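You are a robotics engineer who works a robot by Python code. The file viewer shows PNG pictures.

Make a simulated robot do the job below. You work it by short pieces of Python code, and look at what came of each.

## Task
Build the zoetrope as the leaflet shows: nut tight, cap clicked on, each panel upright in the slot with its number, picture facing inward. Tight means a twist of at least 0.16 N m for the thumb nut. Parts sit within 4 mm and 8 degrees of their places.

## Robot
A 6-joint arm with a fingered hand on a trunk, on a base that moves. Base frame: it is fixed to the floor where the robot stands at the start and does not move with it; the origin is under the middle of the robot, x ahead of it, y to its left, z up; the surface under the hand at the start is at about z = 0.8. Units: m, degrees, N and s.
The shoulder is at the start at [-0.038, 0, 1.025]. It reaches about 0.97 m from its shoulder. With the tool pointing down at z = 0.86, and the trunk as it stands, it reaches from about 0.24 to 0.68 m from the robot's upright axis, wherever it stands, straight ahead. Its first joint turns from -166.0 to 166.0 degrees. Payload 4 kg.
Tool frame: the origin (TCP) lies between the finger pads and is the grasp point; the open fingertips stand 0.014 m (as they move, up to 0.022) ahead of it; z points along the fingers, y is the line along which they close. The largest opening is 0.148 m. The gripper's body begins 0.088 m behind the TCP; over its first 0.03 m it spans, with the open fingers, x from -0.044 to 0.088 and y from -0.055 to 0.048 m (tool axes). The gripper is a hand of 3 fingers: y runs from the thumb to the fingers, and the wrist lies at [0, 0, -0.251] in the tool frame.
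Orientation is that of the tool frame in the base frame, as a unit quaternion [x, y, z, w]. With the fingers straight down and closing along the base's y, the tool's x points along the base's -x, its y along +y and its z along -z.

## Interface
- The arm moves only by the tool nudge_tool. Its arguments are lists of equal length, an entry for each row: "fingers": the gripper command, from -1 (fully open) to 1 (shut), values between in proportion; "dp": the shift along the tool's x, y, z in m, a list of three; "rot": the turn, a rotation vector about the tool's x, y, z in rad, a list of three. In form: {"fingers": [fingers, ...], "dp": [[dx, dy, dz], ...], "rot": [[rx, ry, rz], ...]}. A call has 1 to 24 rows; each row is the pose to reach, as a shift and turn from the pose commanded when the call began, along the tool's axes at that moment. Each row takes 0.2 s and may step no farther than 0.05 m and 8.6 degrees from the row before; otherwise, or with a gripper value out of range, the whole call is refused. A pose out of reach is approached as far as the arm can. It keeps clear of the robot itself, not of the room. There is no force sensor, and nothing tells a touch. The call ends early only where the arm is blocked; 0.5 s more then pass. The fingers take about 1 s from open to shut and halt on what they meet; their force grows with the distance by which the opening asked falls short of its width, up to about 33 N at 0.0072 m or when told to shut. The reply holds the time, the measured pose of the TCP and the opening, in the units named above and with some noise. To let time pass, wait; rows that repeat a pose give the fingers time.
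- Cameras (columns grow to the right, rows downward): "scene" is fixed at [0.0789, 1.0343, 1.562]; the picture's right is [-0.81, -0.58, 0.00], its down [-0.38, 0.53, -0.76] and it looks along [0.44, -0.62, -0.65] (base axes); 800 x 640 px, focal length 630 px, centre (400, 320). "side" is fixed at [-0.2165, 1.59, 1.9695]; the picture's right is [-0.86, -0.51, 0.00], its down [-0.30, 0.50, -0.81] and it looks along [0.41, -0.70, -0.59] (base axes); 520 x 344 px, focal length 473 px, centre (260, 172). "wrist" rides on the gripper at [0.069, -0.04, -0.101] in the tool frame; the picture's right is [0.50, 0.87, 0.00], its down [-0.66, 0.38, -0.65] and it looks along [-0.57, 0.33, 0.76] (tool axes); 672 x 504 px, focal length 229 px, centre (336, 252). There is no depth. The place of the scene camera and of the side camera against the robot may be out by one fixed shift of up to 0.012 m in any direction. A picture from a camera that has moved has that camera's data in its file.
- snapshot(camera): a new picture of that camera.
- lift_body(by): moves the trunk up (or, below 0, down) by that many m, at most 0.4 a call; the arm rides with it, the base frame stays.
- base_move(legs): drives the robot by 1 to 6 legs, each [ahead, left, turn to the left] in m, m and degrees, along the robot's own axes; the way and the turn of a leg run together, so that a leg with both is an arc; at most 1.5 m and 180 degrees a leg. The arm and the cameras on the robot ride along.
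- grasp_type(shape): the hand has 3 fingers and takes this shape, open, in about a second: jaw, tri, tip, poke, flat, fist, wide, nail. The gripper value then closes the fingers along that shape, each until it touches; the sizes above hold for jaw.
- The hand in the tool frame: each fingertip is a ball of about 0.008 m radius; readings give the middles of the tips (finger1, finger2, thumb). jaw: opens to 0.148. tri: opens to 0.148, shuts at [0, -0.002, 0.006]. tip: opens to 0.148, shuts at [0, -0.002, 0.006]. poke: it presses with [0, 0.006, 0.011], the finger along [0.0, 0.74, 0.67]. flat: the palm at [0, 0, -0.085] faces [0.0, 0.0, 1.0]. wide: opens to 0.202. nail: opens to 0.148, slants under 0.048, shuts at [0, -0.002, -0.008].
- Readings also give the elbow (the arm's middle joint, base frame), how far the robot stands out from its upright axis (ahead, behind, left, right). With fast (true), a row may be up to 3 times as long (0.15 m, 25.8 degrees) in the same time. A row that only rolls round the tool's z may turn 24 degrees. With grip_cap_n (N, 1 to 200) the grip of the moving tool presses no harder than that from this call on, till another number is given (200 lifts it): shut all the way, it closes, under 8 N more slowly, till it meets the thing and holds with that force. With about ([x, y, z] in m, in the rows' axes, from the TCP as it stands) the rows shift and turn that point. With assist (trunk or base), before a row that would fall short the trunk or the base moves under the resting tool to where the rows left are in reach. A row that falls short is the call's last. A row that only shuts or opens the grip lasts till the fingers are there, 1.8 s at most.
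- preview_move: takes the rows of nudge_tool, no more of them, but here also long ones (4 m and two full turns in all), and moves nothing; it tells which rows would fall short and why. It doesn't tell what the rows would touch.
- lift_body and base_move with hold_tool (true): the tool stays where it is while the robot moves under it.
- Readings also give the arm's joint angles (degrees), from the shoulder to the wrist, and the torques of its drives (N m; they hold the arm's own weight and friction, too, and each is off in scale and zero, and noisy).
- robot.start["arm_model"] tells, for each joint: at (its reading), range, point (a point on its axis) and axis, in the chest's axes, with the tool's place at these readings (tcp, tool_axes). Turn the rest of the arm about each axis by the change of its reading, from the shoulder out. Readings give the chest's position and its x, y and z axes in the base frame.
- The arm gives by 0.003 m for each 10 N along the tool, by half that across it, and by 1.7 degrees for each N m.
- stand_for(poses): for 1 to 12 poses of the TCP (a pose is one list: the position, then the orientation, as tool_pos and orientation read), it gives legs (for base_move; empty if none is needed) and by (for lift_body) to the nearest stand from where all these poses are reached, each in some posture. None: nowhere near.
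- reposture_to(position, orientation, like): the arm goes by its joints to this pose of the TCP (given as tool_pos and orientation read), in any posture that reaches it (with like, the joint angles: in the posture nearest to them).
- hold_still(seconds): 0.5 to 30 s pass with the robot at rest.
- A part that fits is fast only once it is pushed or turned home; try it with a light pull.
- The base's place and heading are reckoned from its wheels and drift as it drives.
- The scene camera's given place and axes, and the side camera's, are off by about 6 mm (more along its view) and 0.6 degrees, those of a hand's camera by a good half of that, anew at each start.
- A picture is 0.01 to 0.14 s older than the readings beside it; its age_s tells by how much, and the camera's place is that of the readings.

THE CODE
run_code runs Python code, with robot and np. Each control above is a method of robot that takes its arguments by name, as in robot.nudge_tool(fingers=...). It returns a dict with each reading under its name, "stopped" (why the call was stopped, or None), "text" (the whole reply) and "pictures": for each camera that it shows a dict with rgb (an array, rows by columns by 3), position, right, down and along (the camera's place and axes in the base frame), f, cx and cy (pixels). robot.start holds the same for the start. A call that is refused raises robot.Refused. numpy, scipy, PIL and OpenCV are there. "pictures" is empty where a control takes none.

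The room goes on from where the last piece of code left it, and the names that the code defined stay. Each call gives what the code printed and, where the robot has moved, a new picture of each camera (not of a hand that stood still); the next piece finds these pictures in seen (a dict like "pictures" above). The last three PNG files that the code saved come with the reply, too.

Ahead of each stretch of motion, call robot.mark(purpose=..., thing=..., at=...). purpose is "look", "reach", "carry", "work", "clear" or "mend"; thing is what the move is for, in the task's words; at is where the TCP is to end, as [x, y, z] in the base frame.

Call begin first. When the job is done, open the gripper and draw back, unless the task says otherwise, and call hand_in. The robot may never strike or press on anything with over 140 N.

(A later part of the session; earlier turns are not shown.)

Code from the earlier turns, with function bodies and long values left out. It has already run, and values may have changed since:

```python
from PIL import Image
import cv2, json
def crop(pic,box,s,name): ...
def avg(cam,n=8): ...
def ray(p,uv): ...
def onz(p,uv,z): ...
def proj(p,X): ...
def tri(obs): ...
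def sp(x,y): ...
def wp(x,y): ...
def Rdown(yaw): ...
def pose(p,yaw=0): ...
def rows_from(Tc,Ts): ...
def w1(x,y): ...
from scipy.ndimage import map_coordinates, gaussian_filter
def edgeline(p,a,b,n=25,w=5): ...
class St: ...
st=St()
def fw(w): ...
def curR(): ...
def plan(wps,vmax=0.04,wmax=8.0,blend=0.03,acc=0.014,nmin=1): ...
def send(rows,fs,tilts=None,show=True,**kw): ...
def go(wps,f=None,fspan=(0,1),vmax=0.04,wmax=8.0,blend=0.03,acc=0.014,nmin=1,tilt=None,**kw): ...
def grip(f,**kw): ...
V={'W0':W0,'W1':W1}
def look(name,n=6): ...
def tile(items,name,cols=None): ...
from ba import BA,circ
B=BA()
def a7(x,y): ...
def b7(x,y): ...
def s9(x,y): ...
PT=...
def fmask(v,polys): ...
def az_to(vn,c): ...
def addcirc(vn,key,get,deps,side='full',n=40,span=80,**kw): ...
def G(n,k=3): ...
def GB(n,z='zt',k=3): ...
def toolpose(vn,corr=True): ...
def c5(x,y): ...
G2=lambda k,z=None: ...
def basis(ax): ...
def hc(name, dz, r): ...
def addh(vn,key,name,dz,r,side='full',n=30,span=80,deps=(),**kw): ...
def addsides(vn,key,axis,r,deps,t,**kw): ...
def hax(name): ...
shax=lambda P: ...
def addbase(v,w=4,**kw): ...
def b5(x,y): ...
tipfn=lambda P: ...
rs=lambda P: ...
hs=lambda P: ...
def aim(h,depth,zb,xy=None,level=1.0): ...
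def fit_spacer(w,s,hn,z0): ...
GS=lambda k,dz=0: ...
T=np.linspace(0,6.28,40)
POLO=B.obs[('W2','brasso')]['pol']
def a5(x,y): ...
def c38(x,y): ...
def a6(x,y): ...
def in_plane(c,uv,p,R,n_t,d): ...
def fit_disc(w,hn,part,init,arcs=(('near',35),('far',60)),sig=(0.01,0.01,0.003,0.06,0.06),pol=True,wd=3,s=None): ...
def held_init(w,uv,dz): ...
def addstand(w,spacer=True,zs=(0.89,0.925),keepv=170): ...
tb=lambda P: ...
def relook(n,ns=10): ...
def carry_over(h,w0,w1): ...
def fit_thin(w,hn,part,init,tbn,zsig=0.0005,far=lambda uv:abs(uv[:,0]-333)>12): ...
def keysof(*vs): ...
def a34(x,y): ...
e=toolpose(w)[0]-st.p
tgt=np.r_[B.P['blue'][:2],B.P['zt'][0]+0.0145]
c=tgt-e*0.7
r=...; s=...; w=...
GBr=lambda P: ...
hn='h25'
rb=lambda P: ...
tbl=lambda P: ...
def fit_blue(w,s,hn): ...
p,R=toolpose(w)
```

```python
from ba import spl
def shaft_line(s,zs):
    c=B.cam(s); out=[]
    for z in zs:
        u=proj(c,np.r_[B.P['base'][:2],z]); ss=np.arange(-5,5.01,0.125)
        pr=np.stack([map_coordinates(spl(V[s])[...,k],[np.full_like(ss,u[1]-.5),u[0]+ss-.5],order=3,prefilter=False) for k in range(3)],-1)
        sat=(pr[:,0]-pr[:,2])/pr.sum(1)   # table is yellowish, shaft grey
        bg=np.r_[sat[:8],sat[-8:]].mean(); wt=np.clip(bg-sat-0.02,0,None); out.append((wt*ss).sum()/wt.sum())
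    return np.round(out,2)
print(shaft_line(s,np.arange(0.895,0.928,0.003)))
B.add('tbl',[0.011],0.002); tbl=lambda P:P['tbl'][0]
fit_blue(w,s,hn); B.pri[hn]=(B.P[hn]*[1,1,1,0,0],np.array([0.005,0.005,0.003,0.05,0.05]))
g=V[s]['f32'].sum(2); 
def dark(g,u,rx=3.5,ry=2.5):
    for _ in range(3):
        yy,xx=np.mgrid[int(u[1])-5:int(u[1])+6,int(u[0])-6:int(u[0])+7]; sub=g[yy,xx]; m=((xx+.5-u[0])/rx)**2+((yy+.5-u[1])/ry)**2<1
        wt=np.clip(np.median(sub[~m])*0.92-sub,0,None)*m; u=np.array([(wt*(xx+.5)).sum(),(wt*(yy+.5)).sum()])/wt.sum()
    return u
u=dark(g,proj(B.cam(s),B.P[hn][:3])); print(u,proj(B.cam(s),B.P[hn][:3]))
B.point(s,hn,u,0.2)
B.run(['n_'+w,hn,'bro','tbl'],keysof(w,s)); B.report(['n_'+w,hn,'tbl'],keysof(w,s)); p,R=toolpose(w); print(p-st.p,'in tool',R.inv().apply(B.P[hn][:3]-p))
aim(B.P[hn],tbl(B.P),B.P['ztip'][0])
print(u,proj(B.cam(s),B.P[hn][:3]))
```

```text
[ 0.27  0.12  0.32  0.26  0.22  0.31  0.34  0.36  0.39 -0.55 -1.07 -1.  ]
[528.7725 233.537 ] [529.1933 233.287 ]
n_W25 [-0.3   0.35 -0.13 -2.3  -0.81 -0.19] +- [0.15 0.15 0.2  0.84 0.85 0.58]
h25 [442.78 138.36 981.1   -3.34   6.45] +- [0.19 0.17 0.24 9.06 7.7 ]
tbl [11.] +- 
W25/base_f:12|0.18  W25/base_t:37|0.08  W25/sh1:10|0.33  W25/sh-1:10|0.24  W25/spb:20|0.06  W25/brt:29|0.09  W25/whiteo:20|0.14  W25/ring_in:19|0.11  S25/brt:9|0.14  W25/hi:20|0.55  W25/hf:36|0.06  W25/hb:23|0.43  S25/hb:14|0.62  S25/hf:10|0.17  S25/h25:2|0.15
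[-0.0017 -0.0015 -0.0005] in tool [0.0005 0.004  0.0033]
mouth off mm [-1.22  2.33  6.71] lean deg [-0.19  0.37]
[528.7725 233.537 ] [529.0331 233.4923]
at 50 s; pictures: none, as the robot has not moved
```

```python
def add_shaft_center(s,zs):
    zs=np.array(zs); d=shaft_line(s,zs); u=proj(B.cam(s),np.c_[np.tile(B.P['base'][:2],(len(zs),1)),zs]); u[:,0]+=d
    B.obs[(s,'shc')]=dict(fn=lambda P:np.c_[np.tile(P['base'][:2],(len(zs),1)),zs],deps=['base'],q=u,nn=np.tile([1.,0],(len(zs),1)),sig=0.3)
B.add('n_'+s,np.zeros(6),[0.001]*3+[1e-6]*3)
add_shaft_center(s,np.arange(0.893,0.918,0.002))
for k in ((w,'hb'),(s,'hb')): B.obs[k]['deps']=[hn,'blue','tbl']
B.run(['n_'+w,'n_'+s,hn,'bro','tbl'],keysof(w,s)); B.report(['n_'+w,'n_'+s,hn,'tbl'],keysof(w,s)); p,R=toolpose(w); print(p-st.p,'in tool',R.inv().apply(B.P[hn][:3]-p))
p,tl=aim(B.P[hn],tbl(B.P),B.P['ztip'][0]+0.0025,level=0)
r=go([(p,0)],acc=0.01,nmin=2)
w,s=relook(26)
def stand2(w,s):
    addstand(w,spacer=False,zs=(0.893,0.900),keepv=150)
    B.obs[(w,'base_f')]['keep']=lambda uv:(uv[:,1]<183)
    addcirc(w,'spb',GS(3,0.05),['base','zsp','spacer','spo'],'near',w=3,span=70,n=20)
    addcirc(w,'brt',GBr,['base','bro','brass'],'full',w=2,pol=POLO,keep=lambda uv:uv[:,1]<182)
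    addcirc(w,'whiteo',G('white'),['white'],'full',n=20,w=3,pol=POLO)
    addcirc(w,'ring_in',G('ring',4),['ring'],'near',w=3,keep=lambda uv:(uv[:,0]<300))
stand2(w,s); B.run(['n_'+w],keysof(w)); B.add('n_'+s,B.P['n_S25'],[1e-5]*3+[1e-6]*3)
hn='h26'; B.add(hn,carry_over(B.P['h25'],'W25',w),[0.003,0.003,0.0004,0.01,0.01]); fit_blue(w,s,hn)
B.point(s,hn,dark(V[s]['f32'].sum(2),proj(B.cam(s),B.P[hn][:3])),0.2)
B.run(['n_'+w,hn],keysof(w,s)); B.report(['n_'+w,hn],keysof(w,s)); p,R=toolpose(w); print(p-st.p,'in tool',R.inv().apply(B.P[hn][:3]-p))
aim(B.P[hn],tbl(B.P),B.P['ztip'][0])
```

```text
n_W25 [-0.28  0.18  0.24 -1.5  -0.38 -0.13] +- [0.16 0.15 0.24 0.86 0.95 0.57]
n_S25 [ 0.48 -0.03  0.28 -0.   -0.    0.  ] +- [0.36 0.8  0.6  0.   0.   0.  ]
h25 [443.31 138.39 981.45  17.51  12.4 ] +- [0.19 0.16 0.32 7.7  6.63]
tbl [12.72] +- [0.26]
W25/base_f:12|0.09  W25/base_t:37|0.07  W25/sh1:10|0.24  W25/sh-1:10|0.33  W25/spb:20|0.06  W25/brt:29|0.09  W25/whiteo:20|0.12  W25/ring_in:19|0.11  S25/brt:9|0.21  W25/hi:20|0.11  W25/hf:36|0.07  W25/hb:22|0.12  S25/hb:15|0.13  S25/hf:10|0.08  S25/h25:2|0.15  S25/shc:13|0.08
[-0.0017 -0.0017 -0.0001] in tool [0.     0.0042 0.0033]
mouth off mm [-0.96  2.28  2.84] lean deg [1.   0.71]
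t 51.0 cmd [0.446  0.1337 0.9821] yaw 0.0 err mm [-1.4 -0.5  0.3] deg [-0.  0.  0.] w 0.0498 stop None
n_W26 [0.03 0.38 0.3  0.41 0.94 0.26] +- [0.12 0.12 0.17 0.78 0.79 0.54]
h26 [444.43 136.67 978.87  16.64  10.81] +- [0.15 0.13 0.16 5.94 5.34]
W26/base_f:11|0.04  W26/base_t:40|0.08  W26/sh1:10|0.27  W26/sh-1:10|0.21  W26/spb:20|0.06  W26/brt:28|0.12  W26/whiteo:20|0.08  W26/ring_in:19|0.14  W26/hi:20|0.08  W26/hf:36|0.05  W26/hb:23|0.15  S26/hb:14|0.11  S26/hf:11|0.20  S26/h26:2|0.11
[-0.0015 -0.0011  0.0001] in tool [0.0001 0.0041 0.0033]
mouth off mm [0.18 0.57 2.77] lean deg [0.95 0.62]
at 51 s; pictures: scene, wrist, side
```

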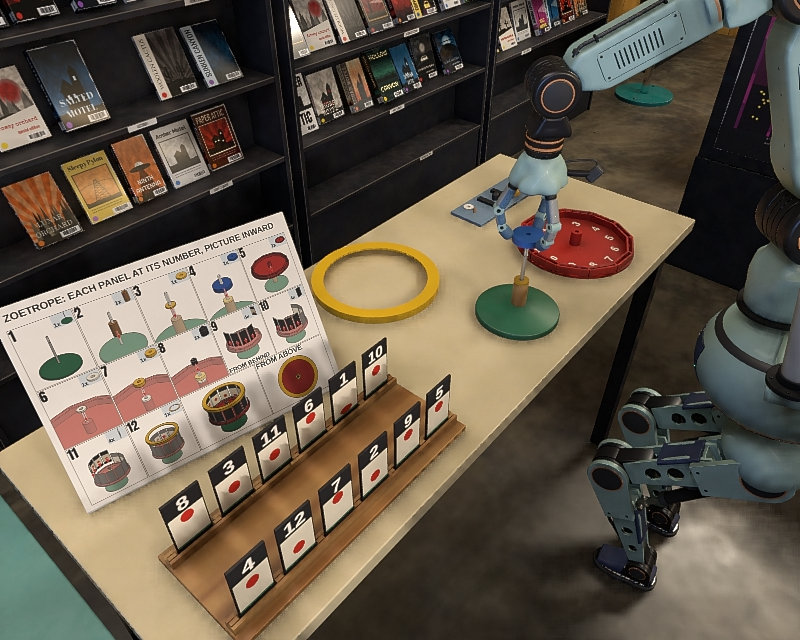

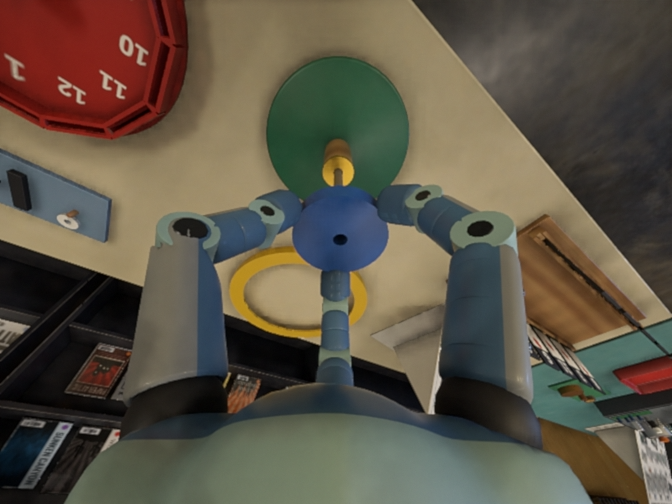

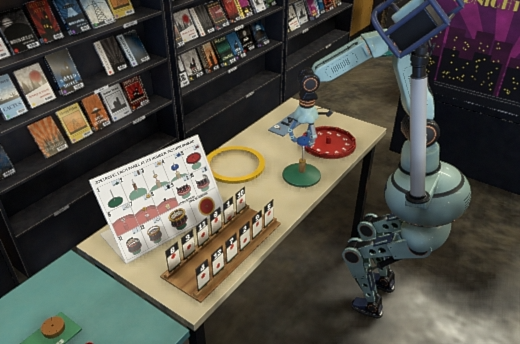

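```python
p,tl=aim(B.P[hn],tbl(B.P),B.P['ztip'][0]+0.0015,level=0)
rows=np.array([np.r_[p+[0,0,dz],0] for dz in (0,-0.002,-0.005,-0.010,-0.018)])
r=send(rows,[1]*len(rows)); print(r['fingertips'],r['joint torques'])
w,s=relook(27,4)
tile([(V['W26'],(270,160,410,290),5.5),(V[w],(270,160,410,290),5.5)],'a.png')
```

```text
mouth off mm [0.18 0.57 1.27] lean deg [0.95 0.62]
t 52.4 cmd [0.4458 0.1331 0.9628] yaw 0.0 err mm [-2.2 -1.   0.9] deg [-0.  0.  0.] w 0.0498 stop None
[[0.0293, 0.018, 0.0046], [-0.0295, 0.0182, 0.0057], [-0.0004, -0.0295, 0.0048]] [-1.23, -20.78, 0.48, -6.48, -0.01, -0.05, -0.04]
at 52 s; pictures: scene, wrist, side, a.png
```

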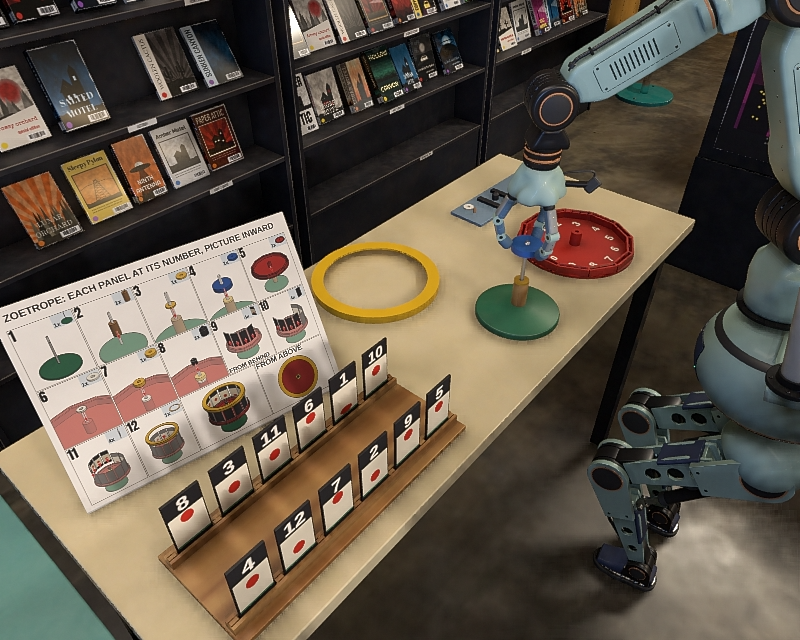

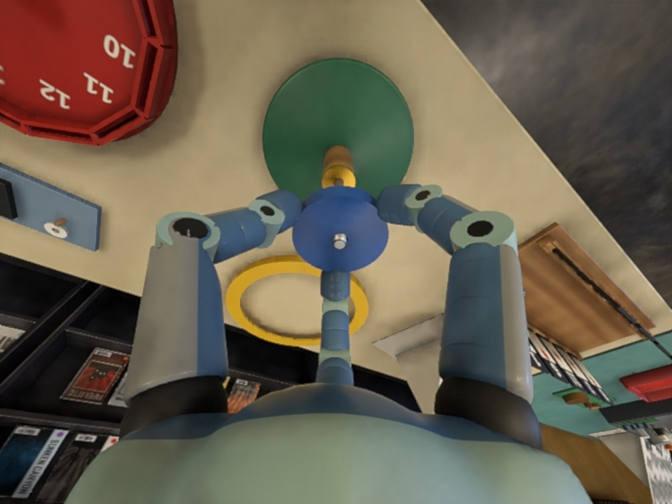

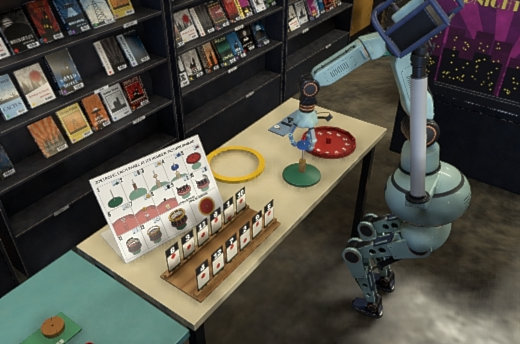

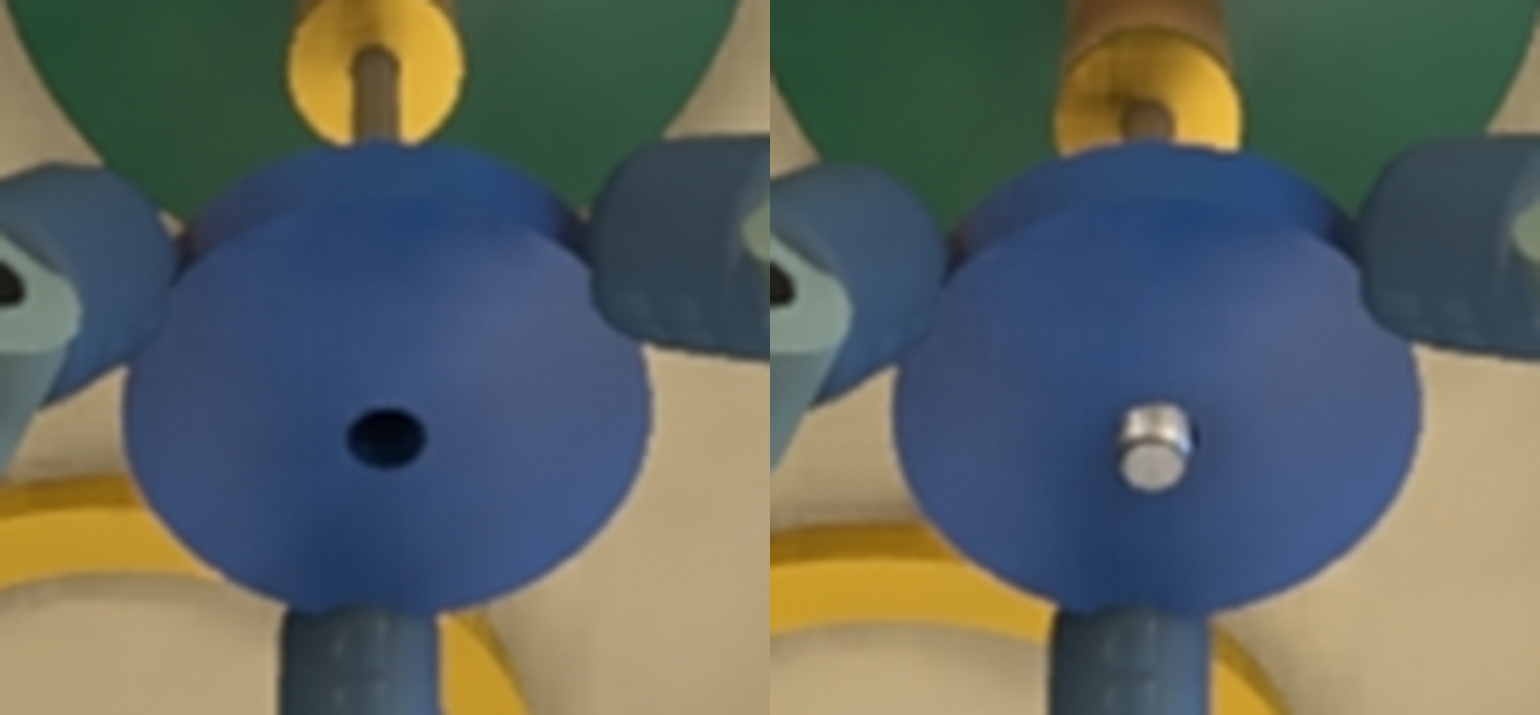

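```python
x,y=st.p[:2]+[0.0002,-0.0003]
r=go([((x,y,0.897),0)],vmax=0.025,acc=0.01); print(r['joint torques'])
robot.mark(purpose='clear',thing='blue disc',at=[float(x),float(y),1.0])
r=grip(fw(0.085)); print(r['fingertips'])
w,s=relook(28,6)
hp=B.P['hubp']
robot.mark(purpose='reach',thing='drum',at=[float(hp[0]),float(hp[1]),0.895])
r=go([((x,y,1.01),0),((hp[0],hp[1]+0.05,0.95),0),((hp[0],hp[1],0.895),0)],f=fw(0.05),fspan=(0.35,0.8),blend=[0.03,0.05]); print(r['fingertips'])
w,s=relook(29)
crop(V['W28'],(250,130,430,330),5,'a.png'); crop(V[w],(130,0,540,380),3.6,'b.png'); crop(V[s],(470,170,650,345),7,'c.png')
```

```text
t 53.9 cmd [0.446  0.1328 0.897 ] yaw 0.0 err mm [-1.7 -0.4  0.8] deg [-0.  0.  0.] w 0.0489 stop None
[-1.57, -21.34, 0.68, -6.02, -0.09, 0.0, 0.0]
t 55.0 cmd [0.446  0.1328 0.897 ] yaw 0.0 err mm [-1.7 -0.4  1. ] deg [-0.  0.  0.] w 0.0847 stop None
[[0.0431, 0.0246, 0.0064], [-0.0432, 0.026, 0.0063], [0.0002, -0.0502, 0.0061]]
t 58.0 cmd [ 0.4537 -0.1534  0.895 ] yaw 0.0 err mm [0.1 0.3 1. ] deg [0.11 0.   0.  ] w 0.0514 stop None
[[0.0272, 0.016, 0.005], [-0.0281, 0.0159, 0.0048], [0.0005, -0.0335, 0.006]]
at 58 s; pictures: scene, wrist, side, a.png, b.png, c.png
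```

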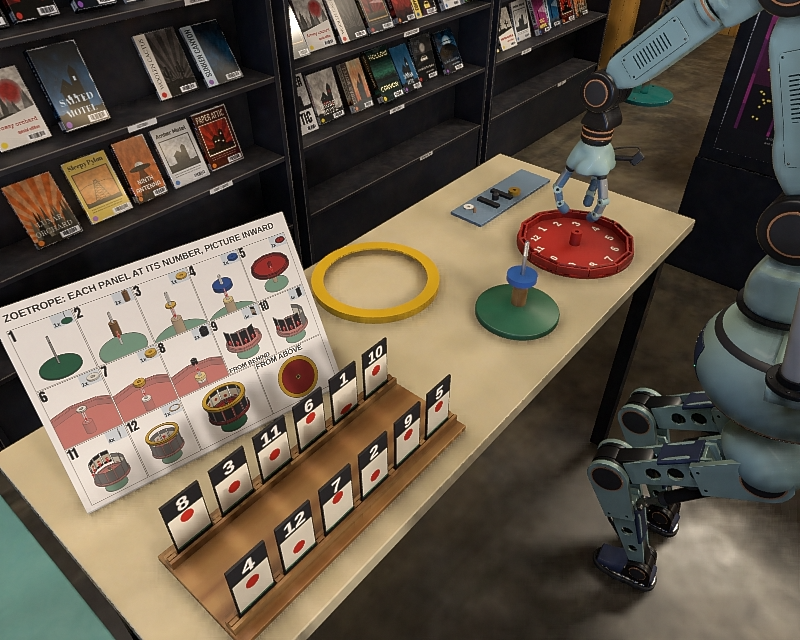

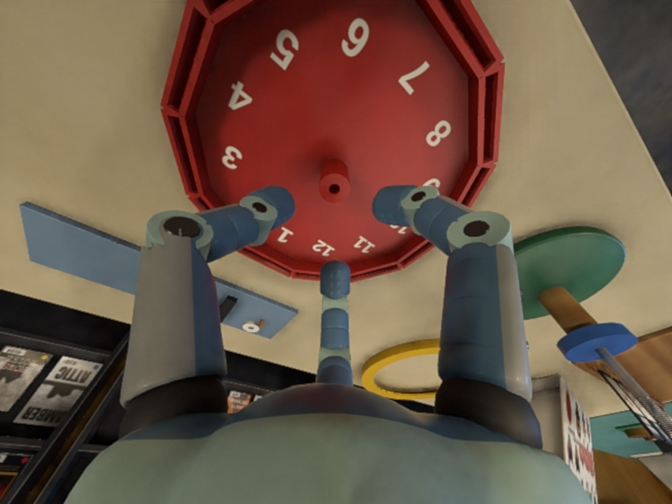

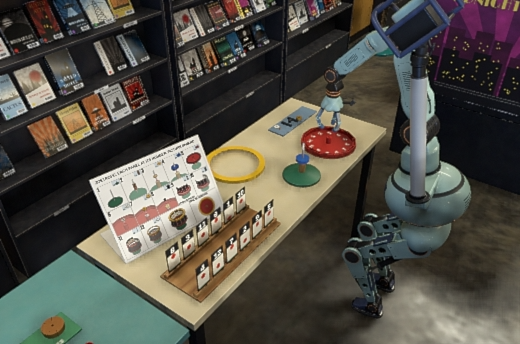

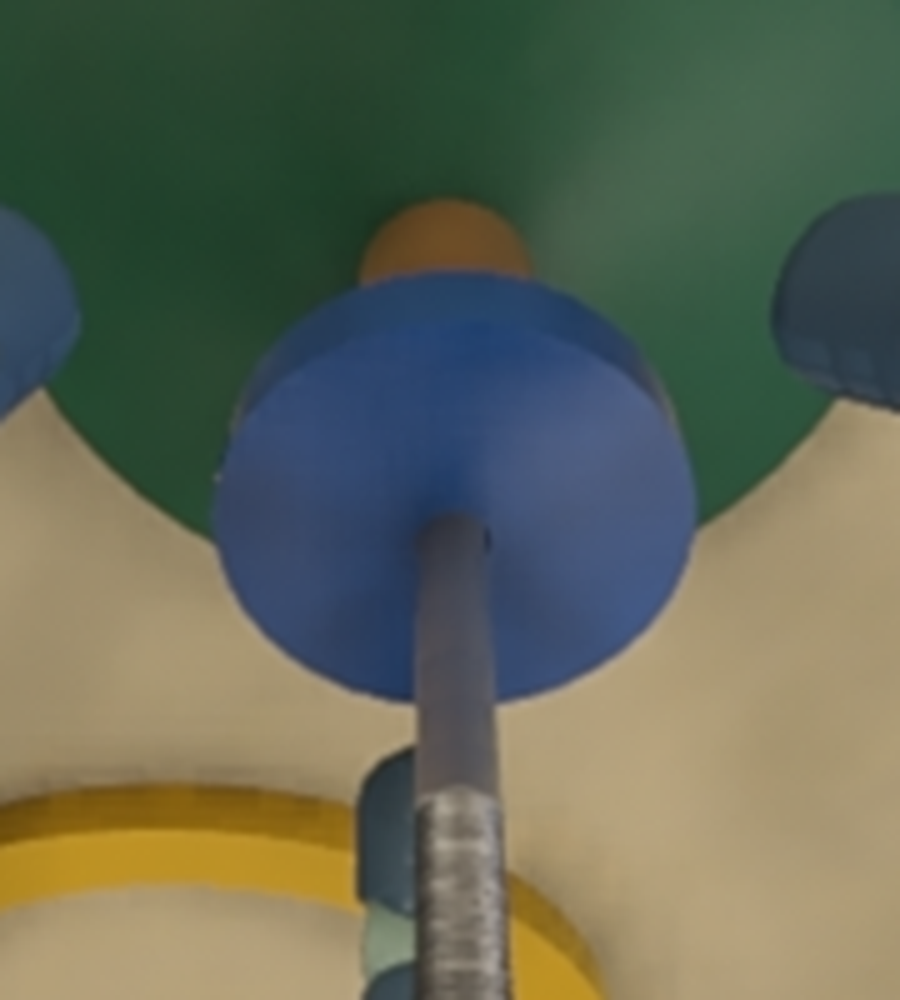

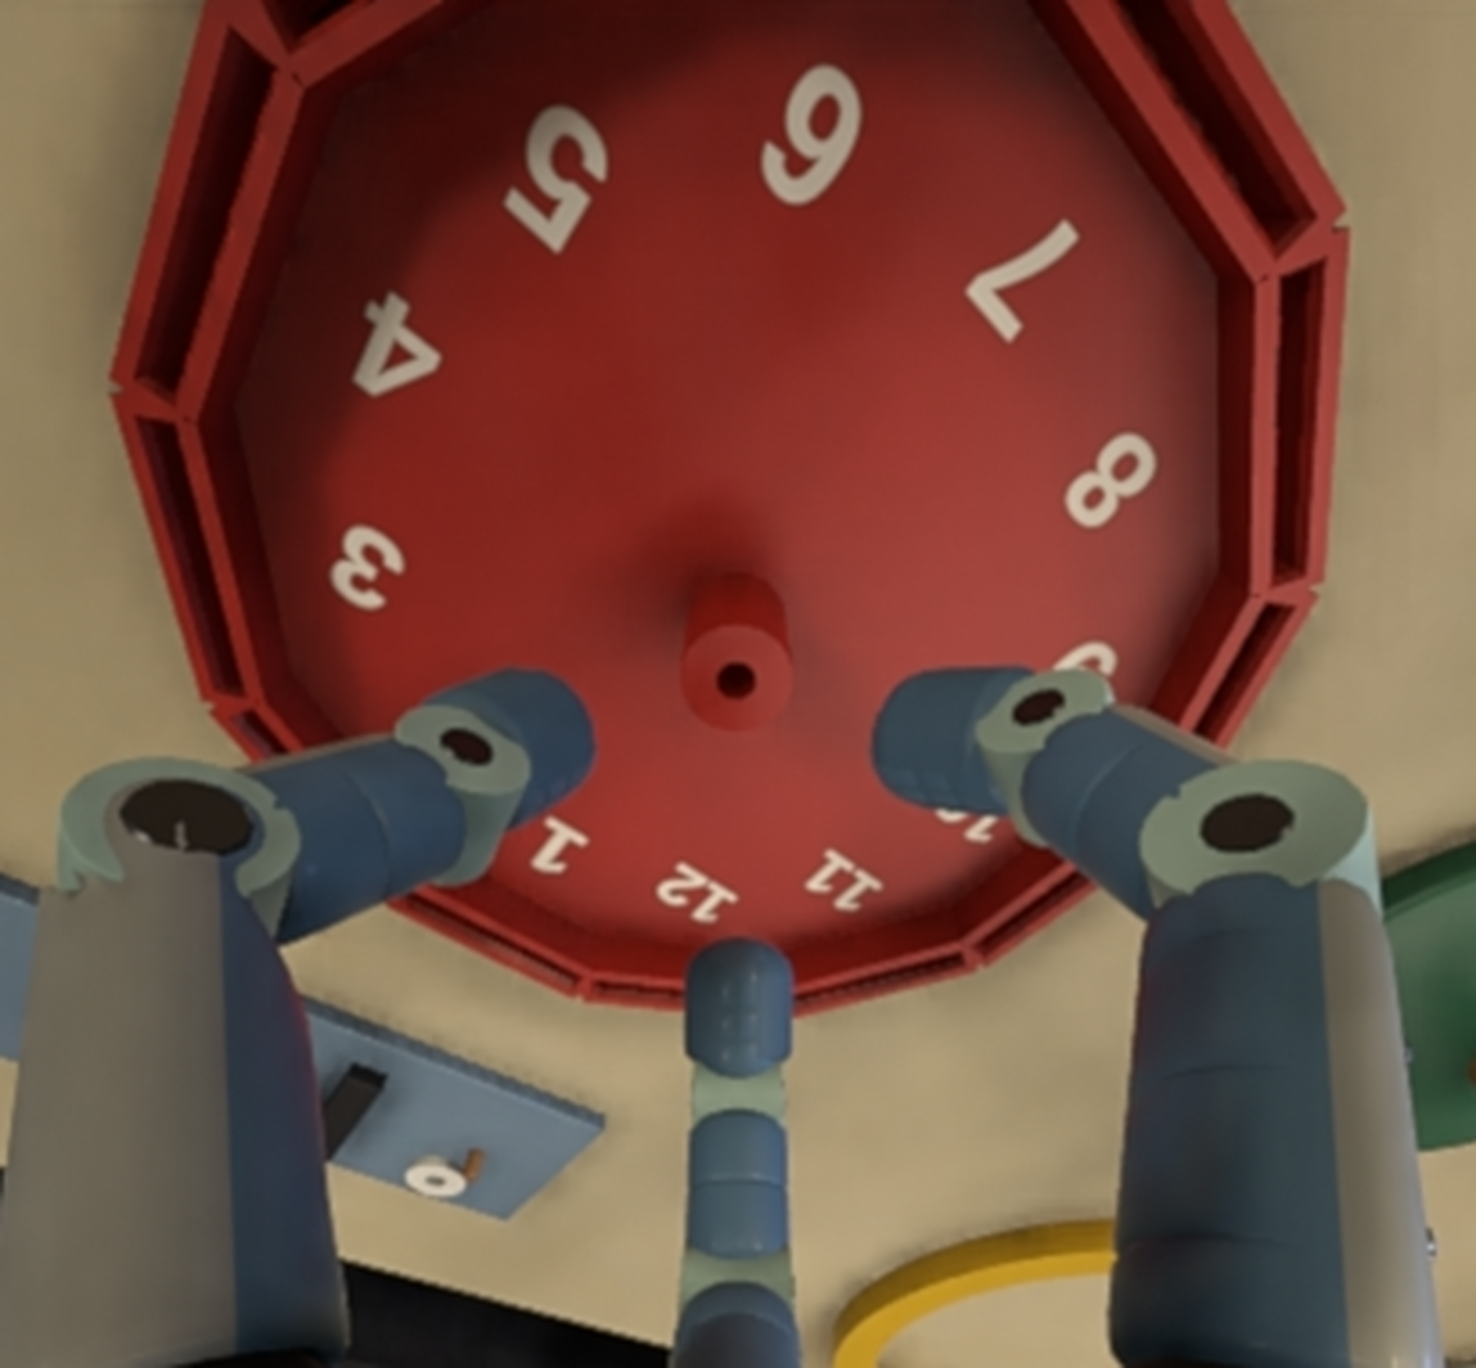

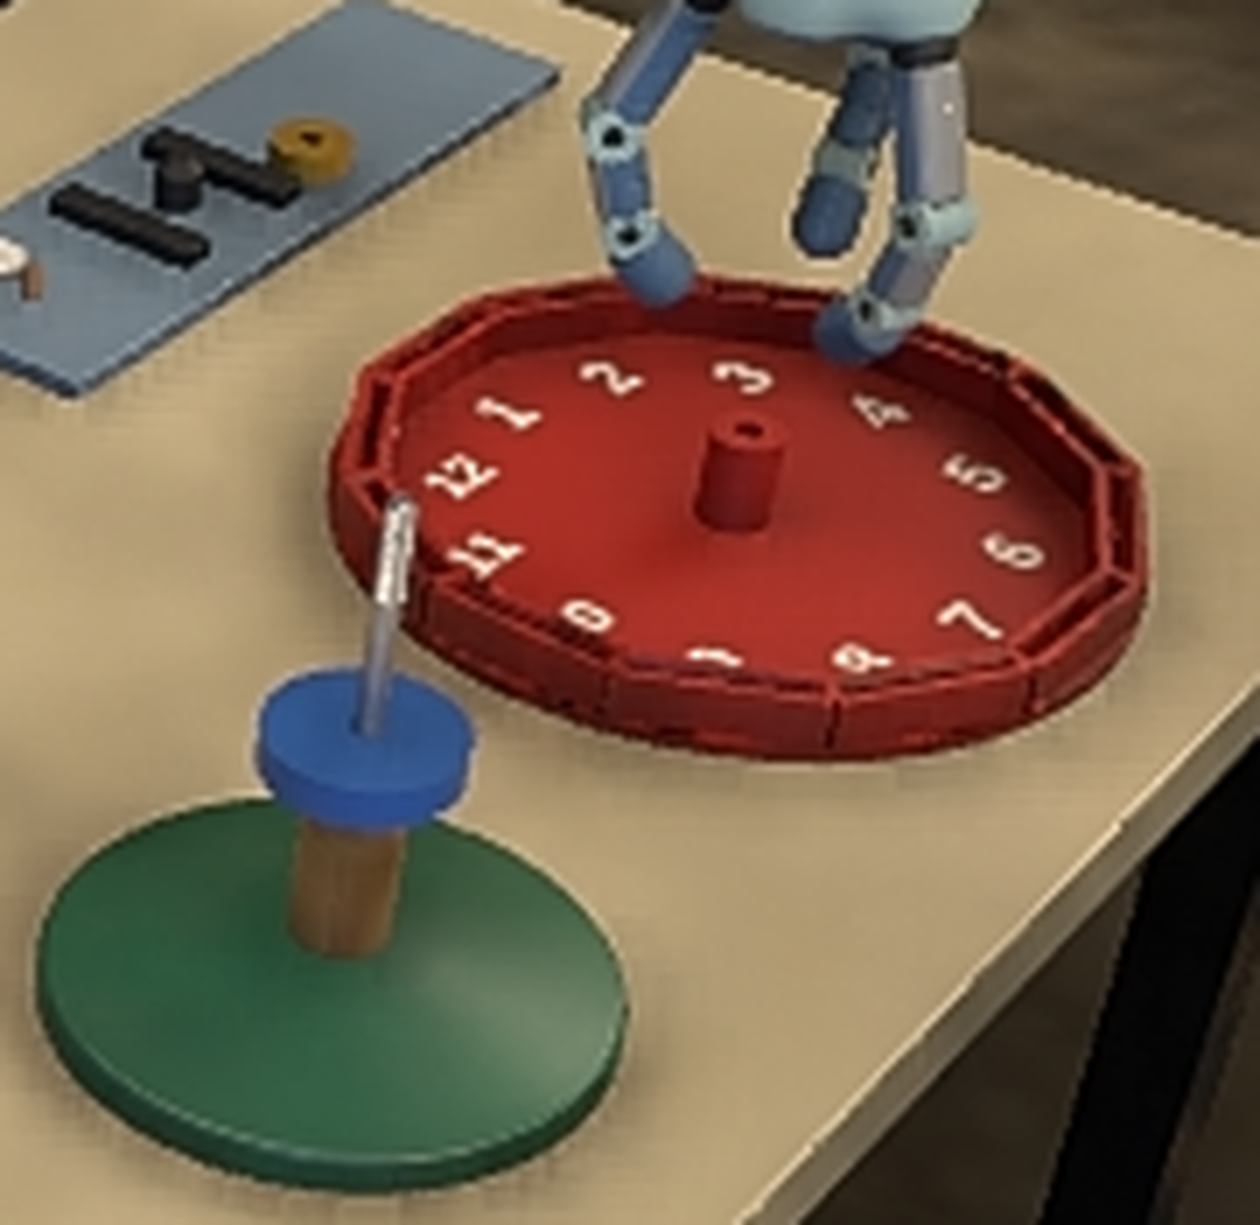

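```python
def b36(x,y): return (130+x/3.6,y/3.6)
B.point(w,'hubp',b36(736,680),0.3)
addcirc(w,'base_f',G('base'),['base'],'far',w=3,keep=lambda uv:(uv[:,0]>530)&(abs(uv[:,0]-565)>25)); addcirc(w,'base_n',GB('base'),['base','zt'],'near',w=3,span=60,keep=lambda uv:uv[:,0]>525)
addcirc(w,'whiteo',G('white'),['white'],'full',n=20,w=3,pol=POLO)
addcirc(w,'ring_in',G('ring',4),['ring'],'near',w=3,keep=lambda uv:(uv[:,0]<435))
B.run(['n_'+w,'hubp'],keysof(w)+[('S','hubp'),('W0','hubp')]); B.report(['hubp','n_'+w],keysof(w))
def ortho(vn,c,z,half,res=0.00025,ang=0,img=None):
    n=int(2*half/res); g=(np.arange(n)-n/2+.5)*res; X,Y=np.meshgrid(g,-g); ca,sa=np.cos(np.radians(ang)),np.sin(np.radians(ang))
    Pw=np.stack([c[0]+ca*X-sa*Y,c[1]+sa*X+ca*Y,np.full_like(X,z)],-1); cam=B.cam(vn); uv=proj(cam,Pw).astype(np.float32)-.5
    return cv2.remap(cam['rgb'],uv[...,0],uv[...,1],cv2.INTER_CUBIC)
Image.fromarray(ortho(w,B.P['hubp'],0.822,0.15,0.0002)).save('a.png')
```

```text
hubp [ 452.25 -153.34  833.82] +- [0.4  0.29 0.62]
n_W29 [-0.02 -0.32 -0.5  -1.94 -0.2   1.12] +- [0.28 0.26 0.24 0.8  0.73 0.8 ]
W29/hubp:2|0.09  W29/base_f:16|0.16  W29/base_n:16|0.22  W29/whiteo:20|0.06  W29/ring_in:24|0.08
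at 58 s; pictures: a.png
```

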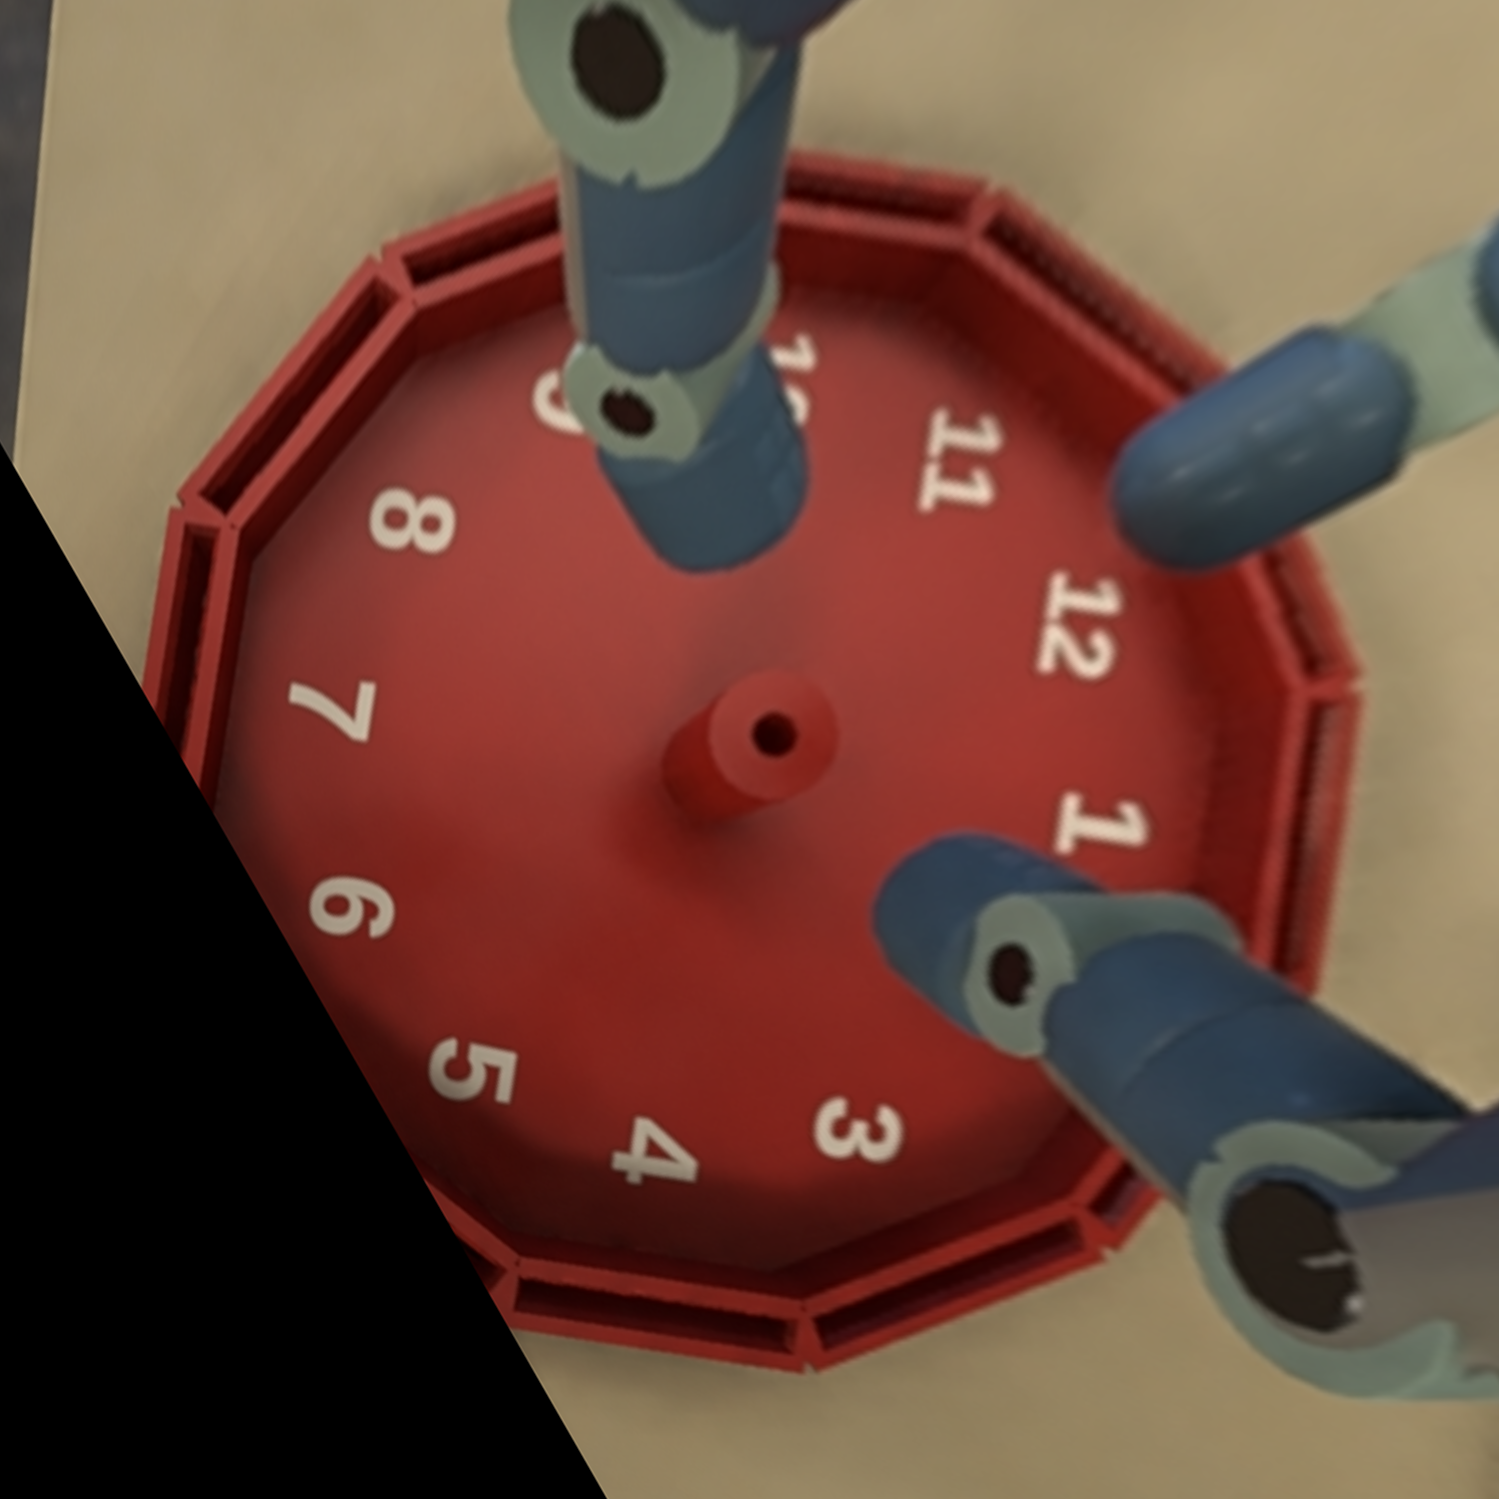

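```python
from scipy.ndimage import minimum_filter, maximum_filter
def redmaps(vn):
    v=V[vn] if vn in V else B.views[vn][0]
    if 'redmin' not in v:
        f=v['f32']; red=(f[...,0]>1.55*f[...,1]+2)&(f[...,0]>1.45*f[...,2])
        v['red']=red; v['redmin']=minimum_filter(red,5); v['redmax']=maximum_filter(red,5)
        fing=(f[...,2]>0.78*f[...,0])&(f[...,1]>0.85*f[...,0]); v['nofing']=~maximum_filter(fing,7)
    return v
def samp(m,uv):
    ii=np.clip(uv.astype(int),0,[m.shape[1]-1,m.shape[0]-1]); return m[ii[:,1],ii[:,0]]
def dframe(q):
    ax,e1,e2=basis(np.array([q[3],q[4],1.])); c,s_=np.cos(q[5]),np.sin(q[5]); return q[:3],c*e1+s_*e2,-s_*e1+c*e2,ax
def dpt(q,k,a,t,dz):
    """point of slot k: a from the axis, t along the slot (anticlockwise), dz below the hub top"""
    o,e1,e2,ax=dframe(q); ph=-np.radians(30.)*np.asarray(k); c,s_=np.cos(ph),np.sin(ph)
    X=a*c-t*s_; Y=a*s_+t*c
    return o+np.multiply.outer(X,e1)+np.multiply.outer(Y,e2)-np.multiply.outer(dz+0*X,ax)
B.add('dg',[0.1075,0.111,0.117,0.1205,0.028,0.012]); B.add('hub',[0.012,0.004,0.028,0.034,0.126])
def adddrum(vn,dn,w=1.5,which=(0,1,2,3),ks=range(1,13),n=7,extra=None,ends=True):
    v=redmaps(vn)
    for j in which:
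        tt=np.concatenate([k+0.5+np.linspace(-0.023,0.023,n) for k in ks])
        def f(P,t,j=j):
            k=np.floor(t); return dpt(P[dn],k,P['dg'][j],t-k-0.5,P['dg'][5])
        kp=(lambda uv,j=j:(samp(v['redmax'],uv) if j==3 else samp(v['redmin'],uv))&samp(v['nofing'],uv)&(True if extra is None else extra(uv)))
        pol=None if j==3 else np.array([1,0.25,0.25])*DS*(1 if j in(0,2) else -1)
        B.curve(vn,'d%d'%j,f,[dn,'dg'],tt,w=w,pol=pol,keep=kp,ming=4)
    if ends:
        for sg in (1,-1):
            tt=np.concatenate([k+0.5+np.array([-0.0008,0.0008]) for k in ks])
            def f(P,t,sg=sg):
                k=np.floor(t); return dpt(P[dn],k,(P['dg'][1]+P['dg'][2])/2-(t-k-0.5),sg*P['dg'][4]+0*t,P['dg'][5])
            B.curve(vn,'de%d'%sg,f,[dn,'dg'],tt,w=w,pol=np.array([1,0.25,0.25])*DS*sg,keep=lambda uv:samp(v['redmin'],uv)&samp(v['nofing'],uv)&(True if extra is None else extra(uv)),ming=4)
# sign: which way the curve normal points for an anticlockwise curve seen from above
DS=-1 if POLO[0]>0 else 1
B.add('drum0',np.r_[B.P['hubp'],0,0,np.radians(23)],[0.01,0.01,0.01,1e-5,1e-5,0.1])
adddrum(w,'drum0',w=2.0)
addh(w,'hubi','drum0',0,lambda P:P['hub'][1],n=16,deps=['hub'],w=2); addh(w,'hubo','drum0',0,lambda P:P['hub'][0],'far',n=20,deps=['hub'],w=2,ming=1.5)
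addh(w,'hubb','drum0',lambda P:P['hub'][2],lambda P:P['hub'][0],'near',n=20,span=60,deps=['hub'],w=3,ming=1.0)
K=[k for k in B.obs if 'drum0' in B.obs[k]['deps']]
for v_ in ('S','W0'): B.point(v_,'drum0',PT['hubp'][v_],0.6)
K=[k for k in B.obs if 'drum0' in B.obs[k]['deps']]
B.run(['drum0','dg','hub'],K,ws=(None,None,1.5)); B.report(['drum0','dg','hub'],K)
for v_ in ('W23','W1','W6','W18'): adddrum(v_,'drum0',w=2.0 if v_=='W23' else 1.2,ends=v_=='W23')
addh('S','plate','drum0',lambda P:P['drum0'][2]-P['zt'][0],lambda P:P['hub'][4],'near',n=30,span=60,deps=['hub','zt'],w=3,keep=lambda uv:uv[:,0]>535)
K=[k for k in B.obs if 'drum0' in B.obs[k]['deps']]
B.run(['drum0','dg','hub','n_W29','n_W23'],sorted(set(K+keysof('W29','W23'))),ws=(None,1.5,1.2)); B.report(['drum0','dg','hub','zt'],K)
Image.fromarray(B.draw(w,(130,0,540,300),3.8)).save('a.png'); Image.fromarray(B.draw('W23',(360,120,672,360),5)).save('b.png')
```

```text
drum0 [ 452.4  -153.26  833.93    0.      0.    369.2 ] +- [0.23 0.13 0.53 0.01 0.01 0.73]
dg [108.63 112.91 119.91 123.4   28.78  15.68] +- [0.37 0.39 0.41 0.42 0.13 0.33]
hub [ 11.91   4.07  31.99  34.   126.  ] +- [  0.15   0.11   0.89 100.   100.  ]
W29/d0:54|0.08  W29/d1:53|0.10  W29/d2:32|0.10  W29/d3:51|0.05  W29/de1:13|0.25  W29/de-1:14|0.14  W29/hubi:16|0.14  W29/hubo:20|0.16  W29/hubb:18|0.09  S/drum0:2|0.19  W0/drum0:2|0.96
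drum0 [ 452.36 -153.44  834.4    -0.      0.    367.79] +- [0.07 0.05 0.29 0.01 0.01 0.62]
dg [107.6  111.59 118.63 122.27  28.5   15.05] +- [0.04 0.05 0.06 0.05 0.06 0.28]
hub [ 11.87   4.04  31.32  34.   128.06] +- [  0.14   0.1    0.8  100.     0.37]
zt [799.82] +- 
W29/d0:54|0.06  W29/d1:50|0.17  W29/d2:32|0.20  W29/d3:51|0.13  W29/de1:14|0.18  W29/de-1:14|0.10  W29/hubi:16|0.06  W29/hubo:20|0.13  W29/hubb:18|0.08  S/drum0:2|0.06  W0/drum0:2|0.96  W23/d0:62|0.17  W23/d1:63|0.15  W23/d2:30|0.31  W23/d3:56|0.23  W23/de1:16|0.20  W23/de-1:17|0.11  W1/d0:31|0.08  W1/d1:31|0.21  W1/d2:19|0.72  W1/d3:28|0.24  W6/d0:34|0.14  W6/d1:34|0.30  W6/d2:14|0.48  W6/d3:34|0.12  W18/d0:25|0.08  W18/d1:25|0.27  W18/d2:13|0.38  W18/d3:22|0.12  S/plate:23|0.11
at 58 s; pictures: a.png, b.png
```

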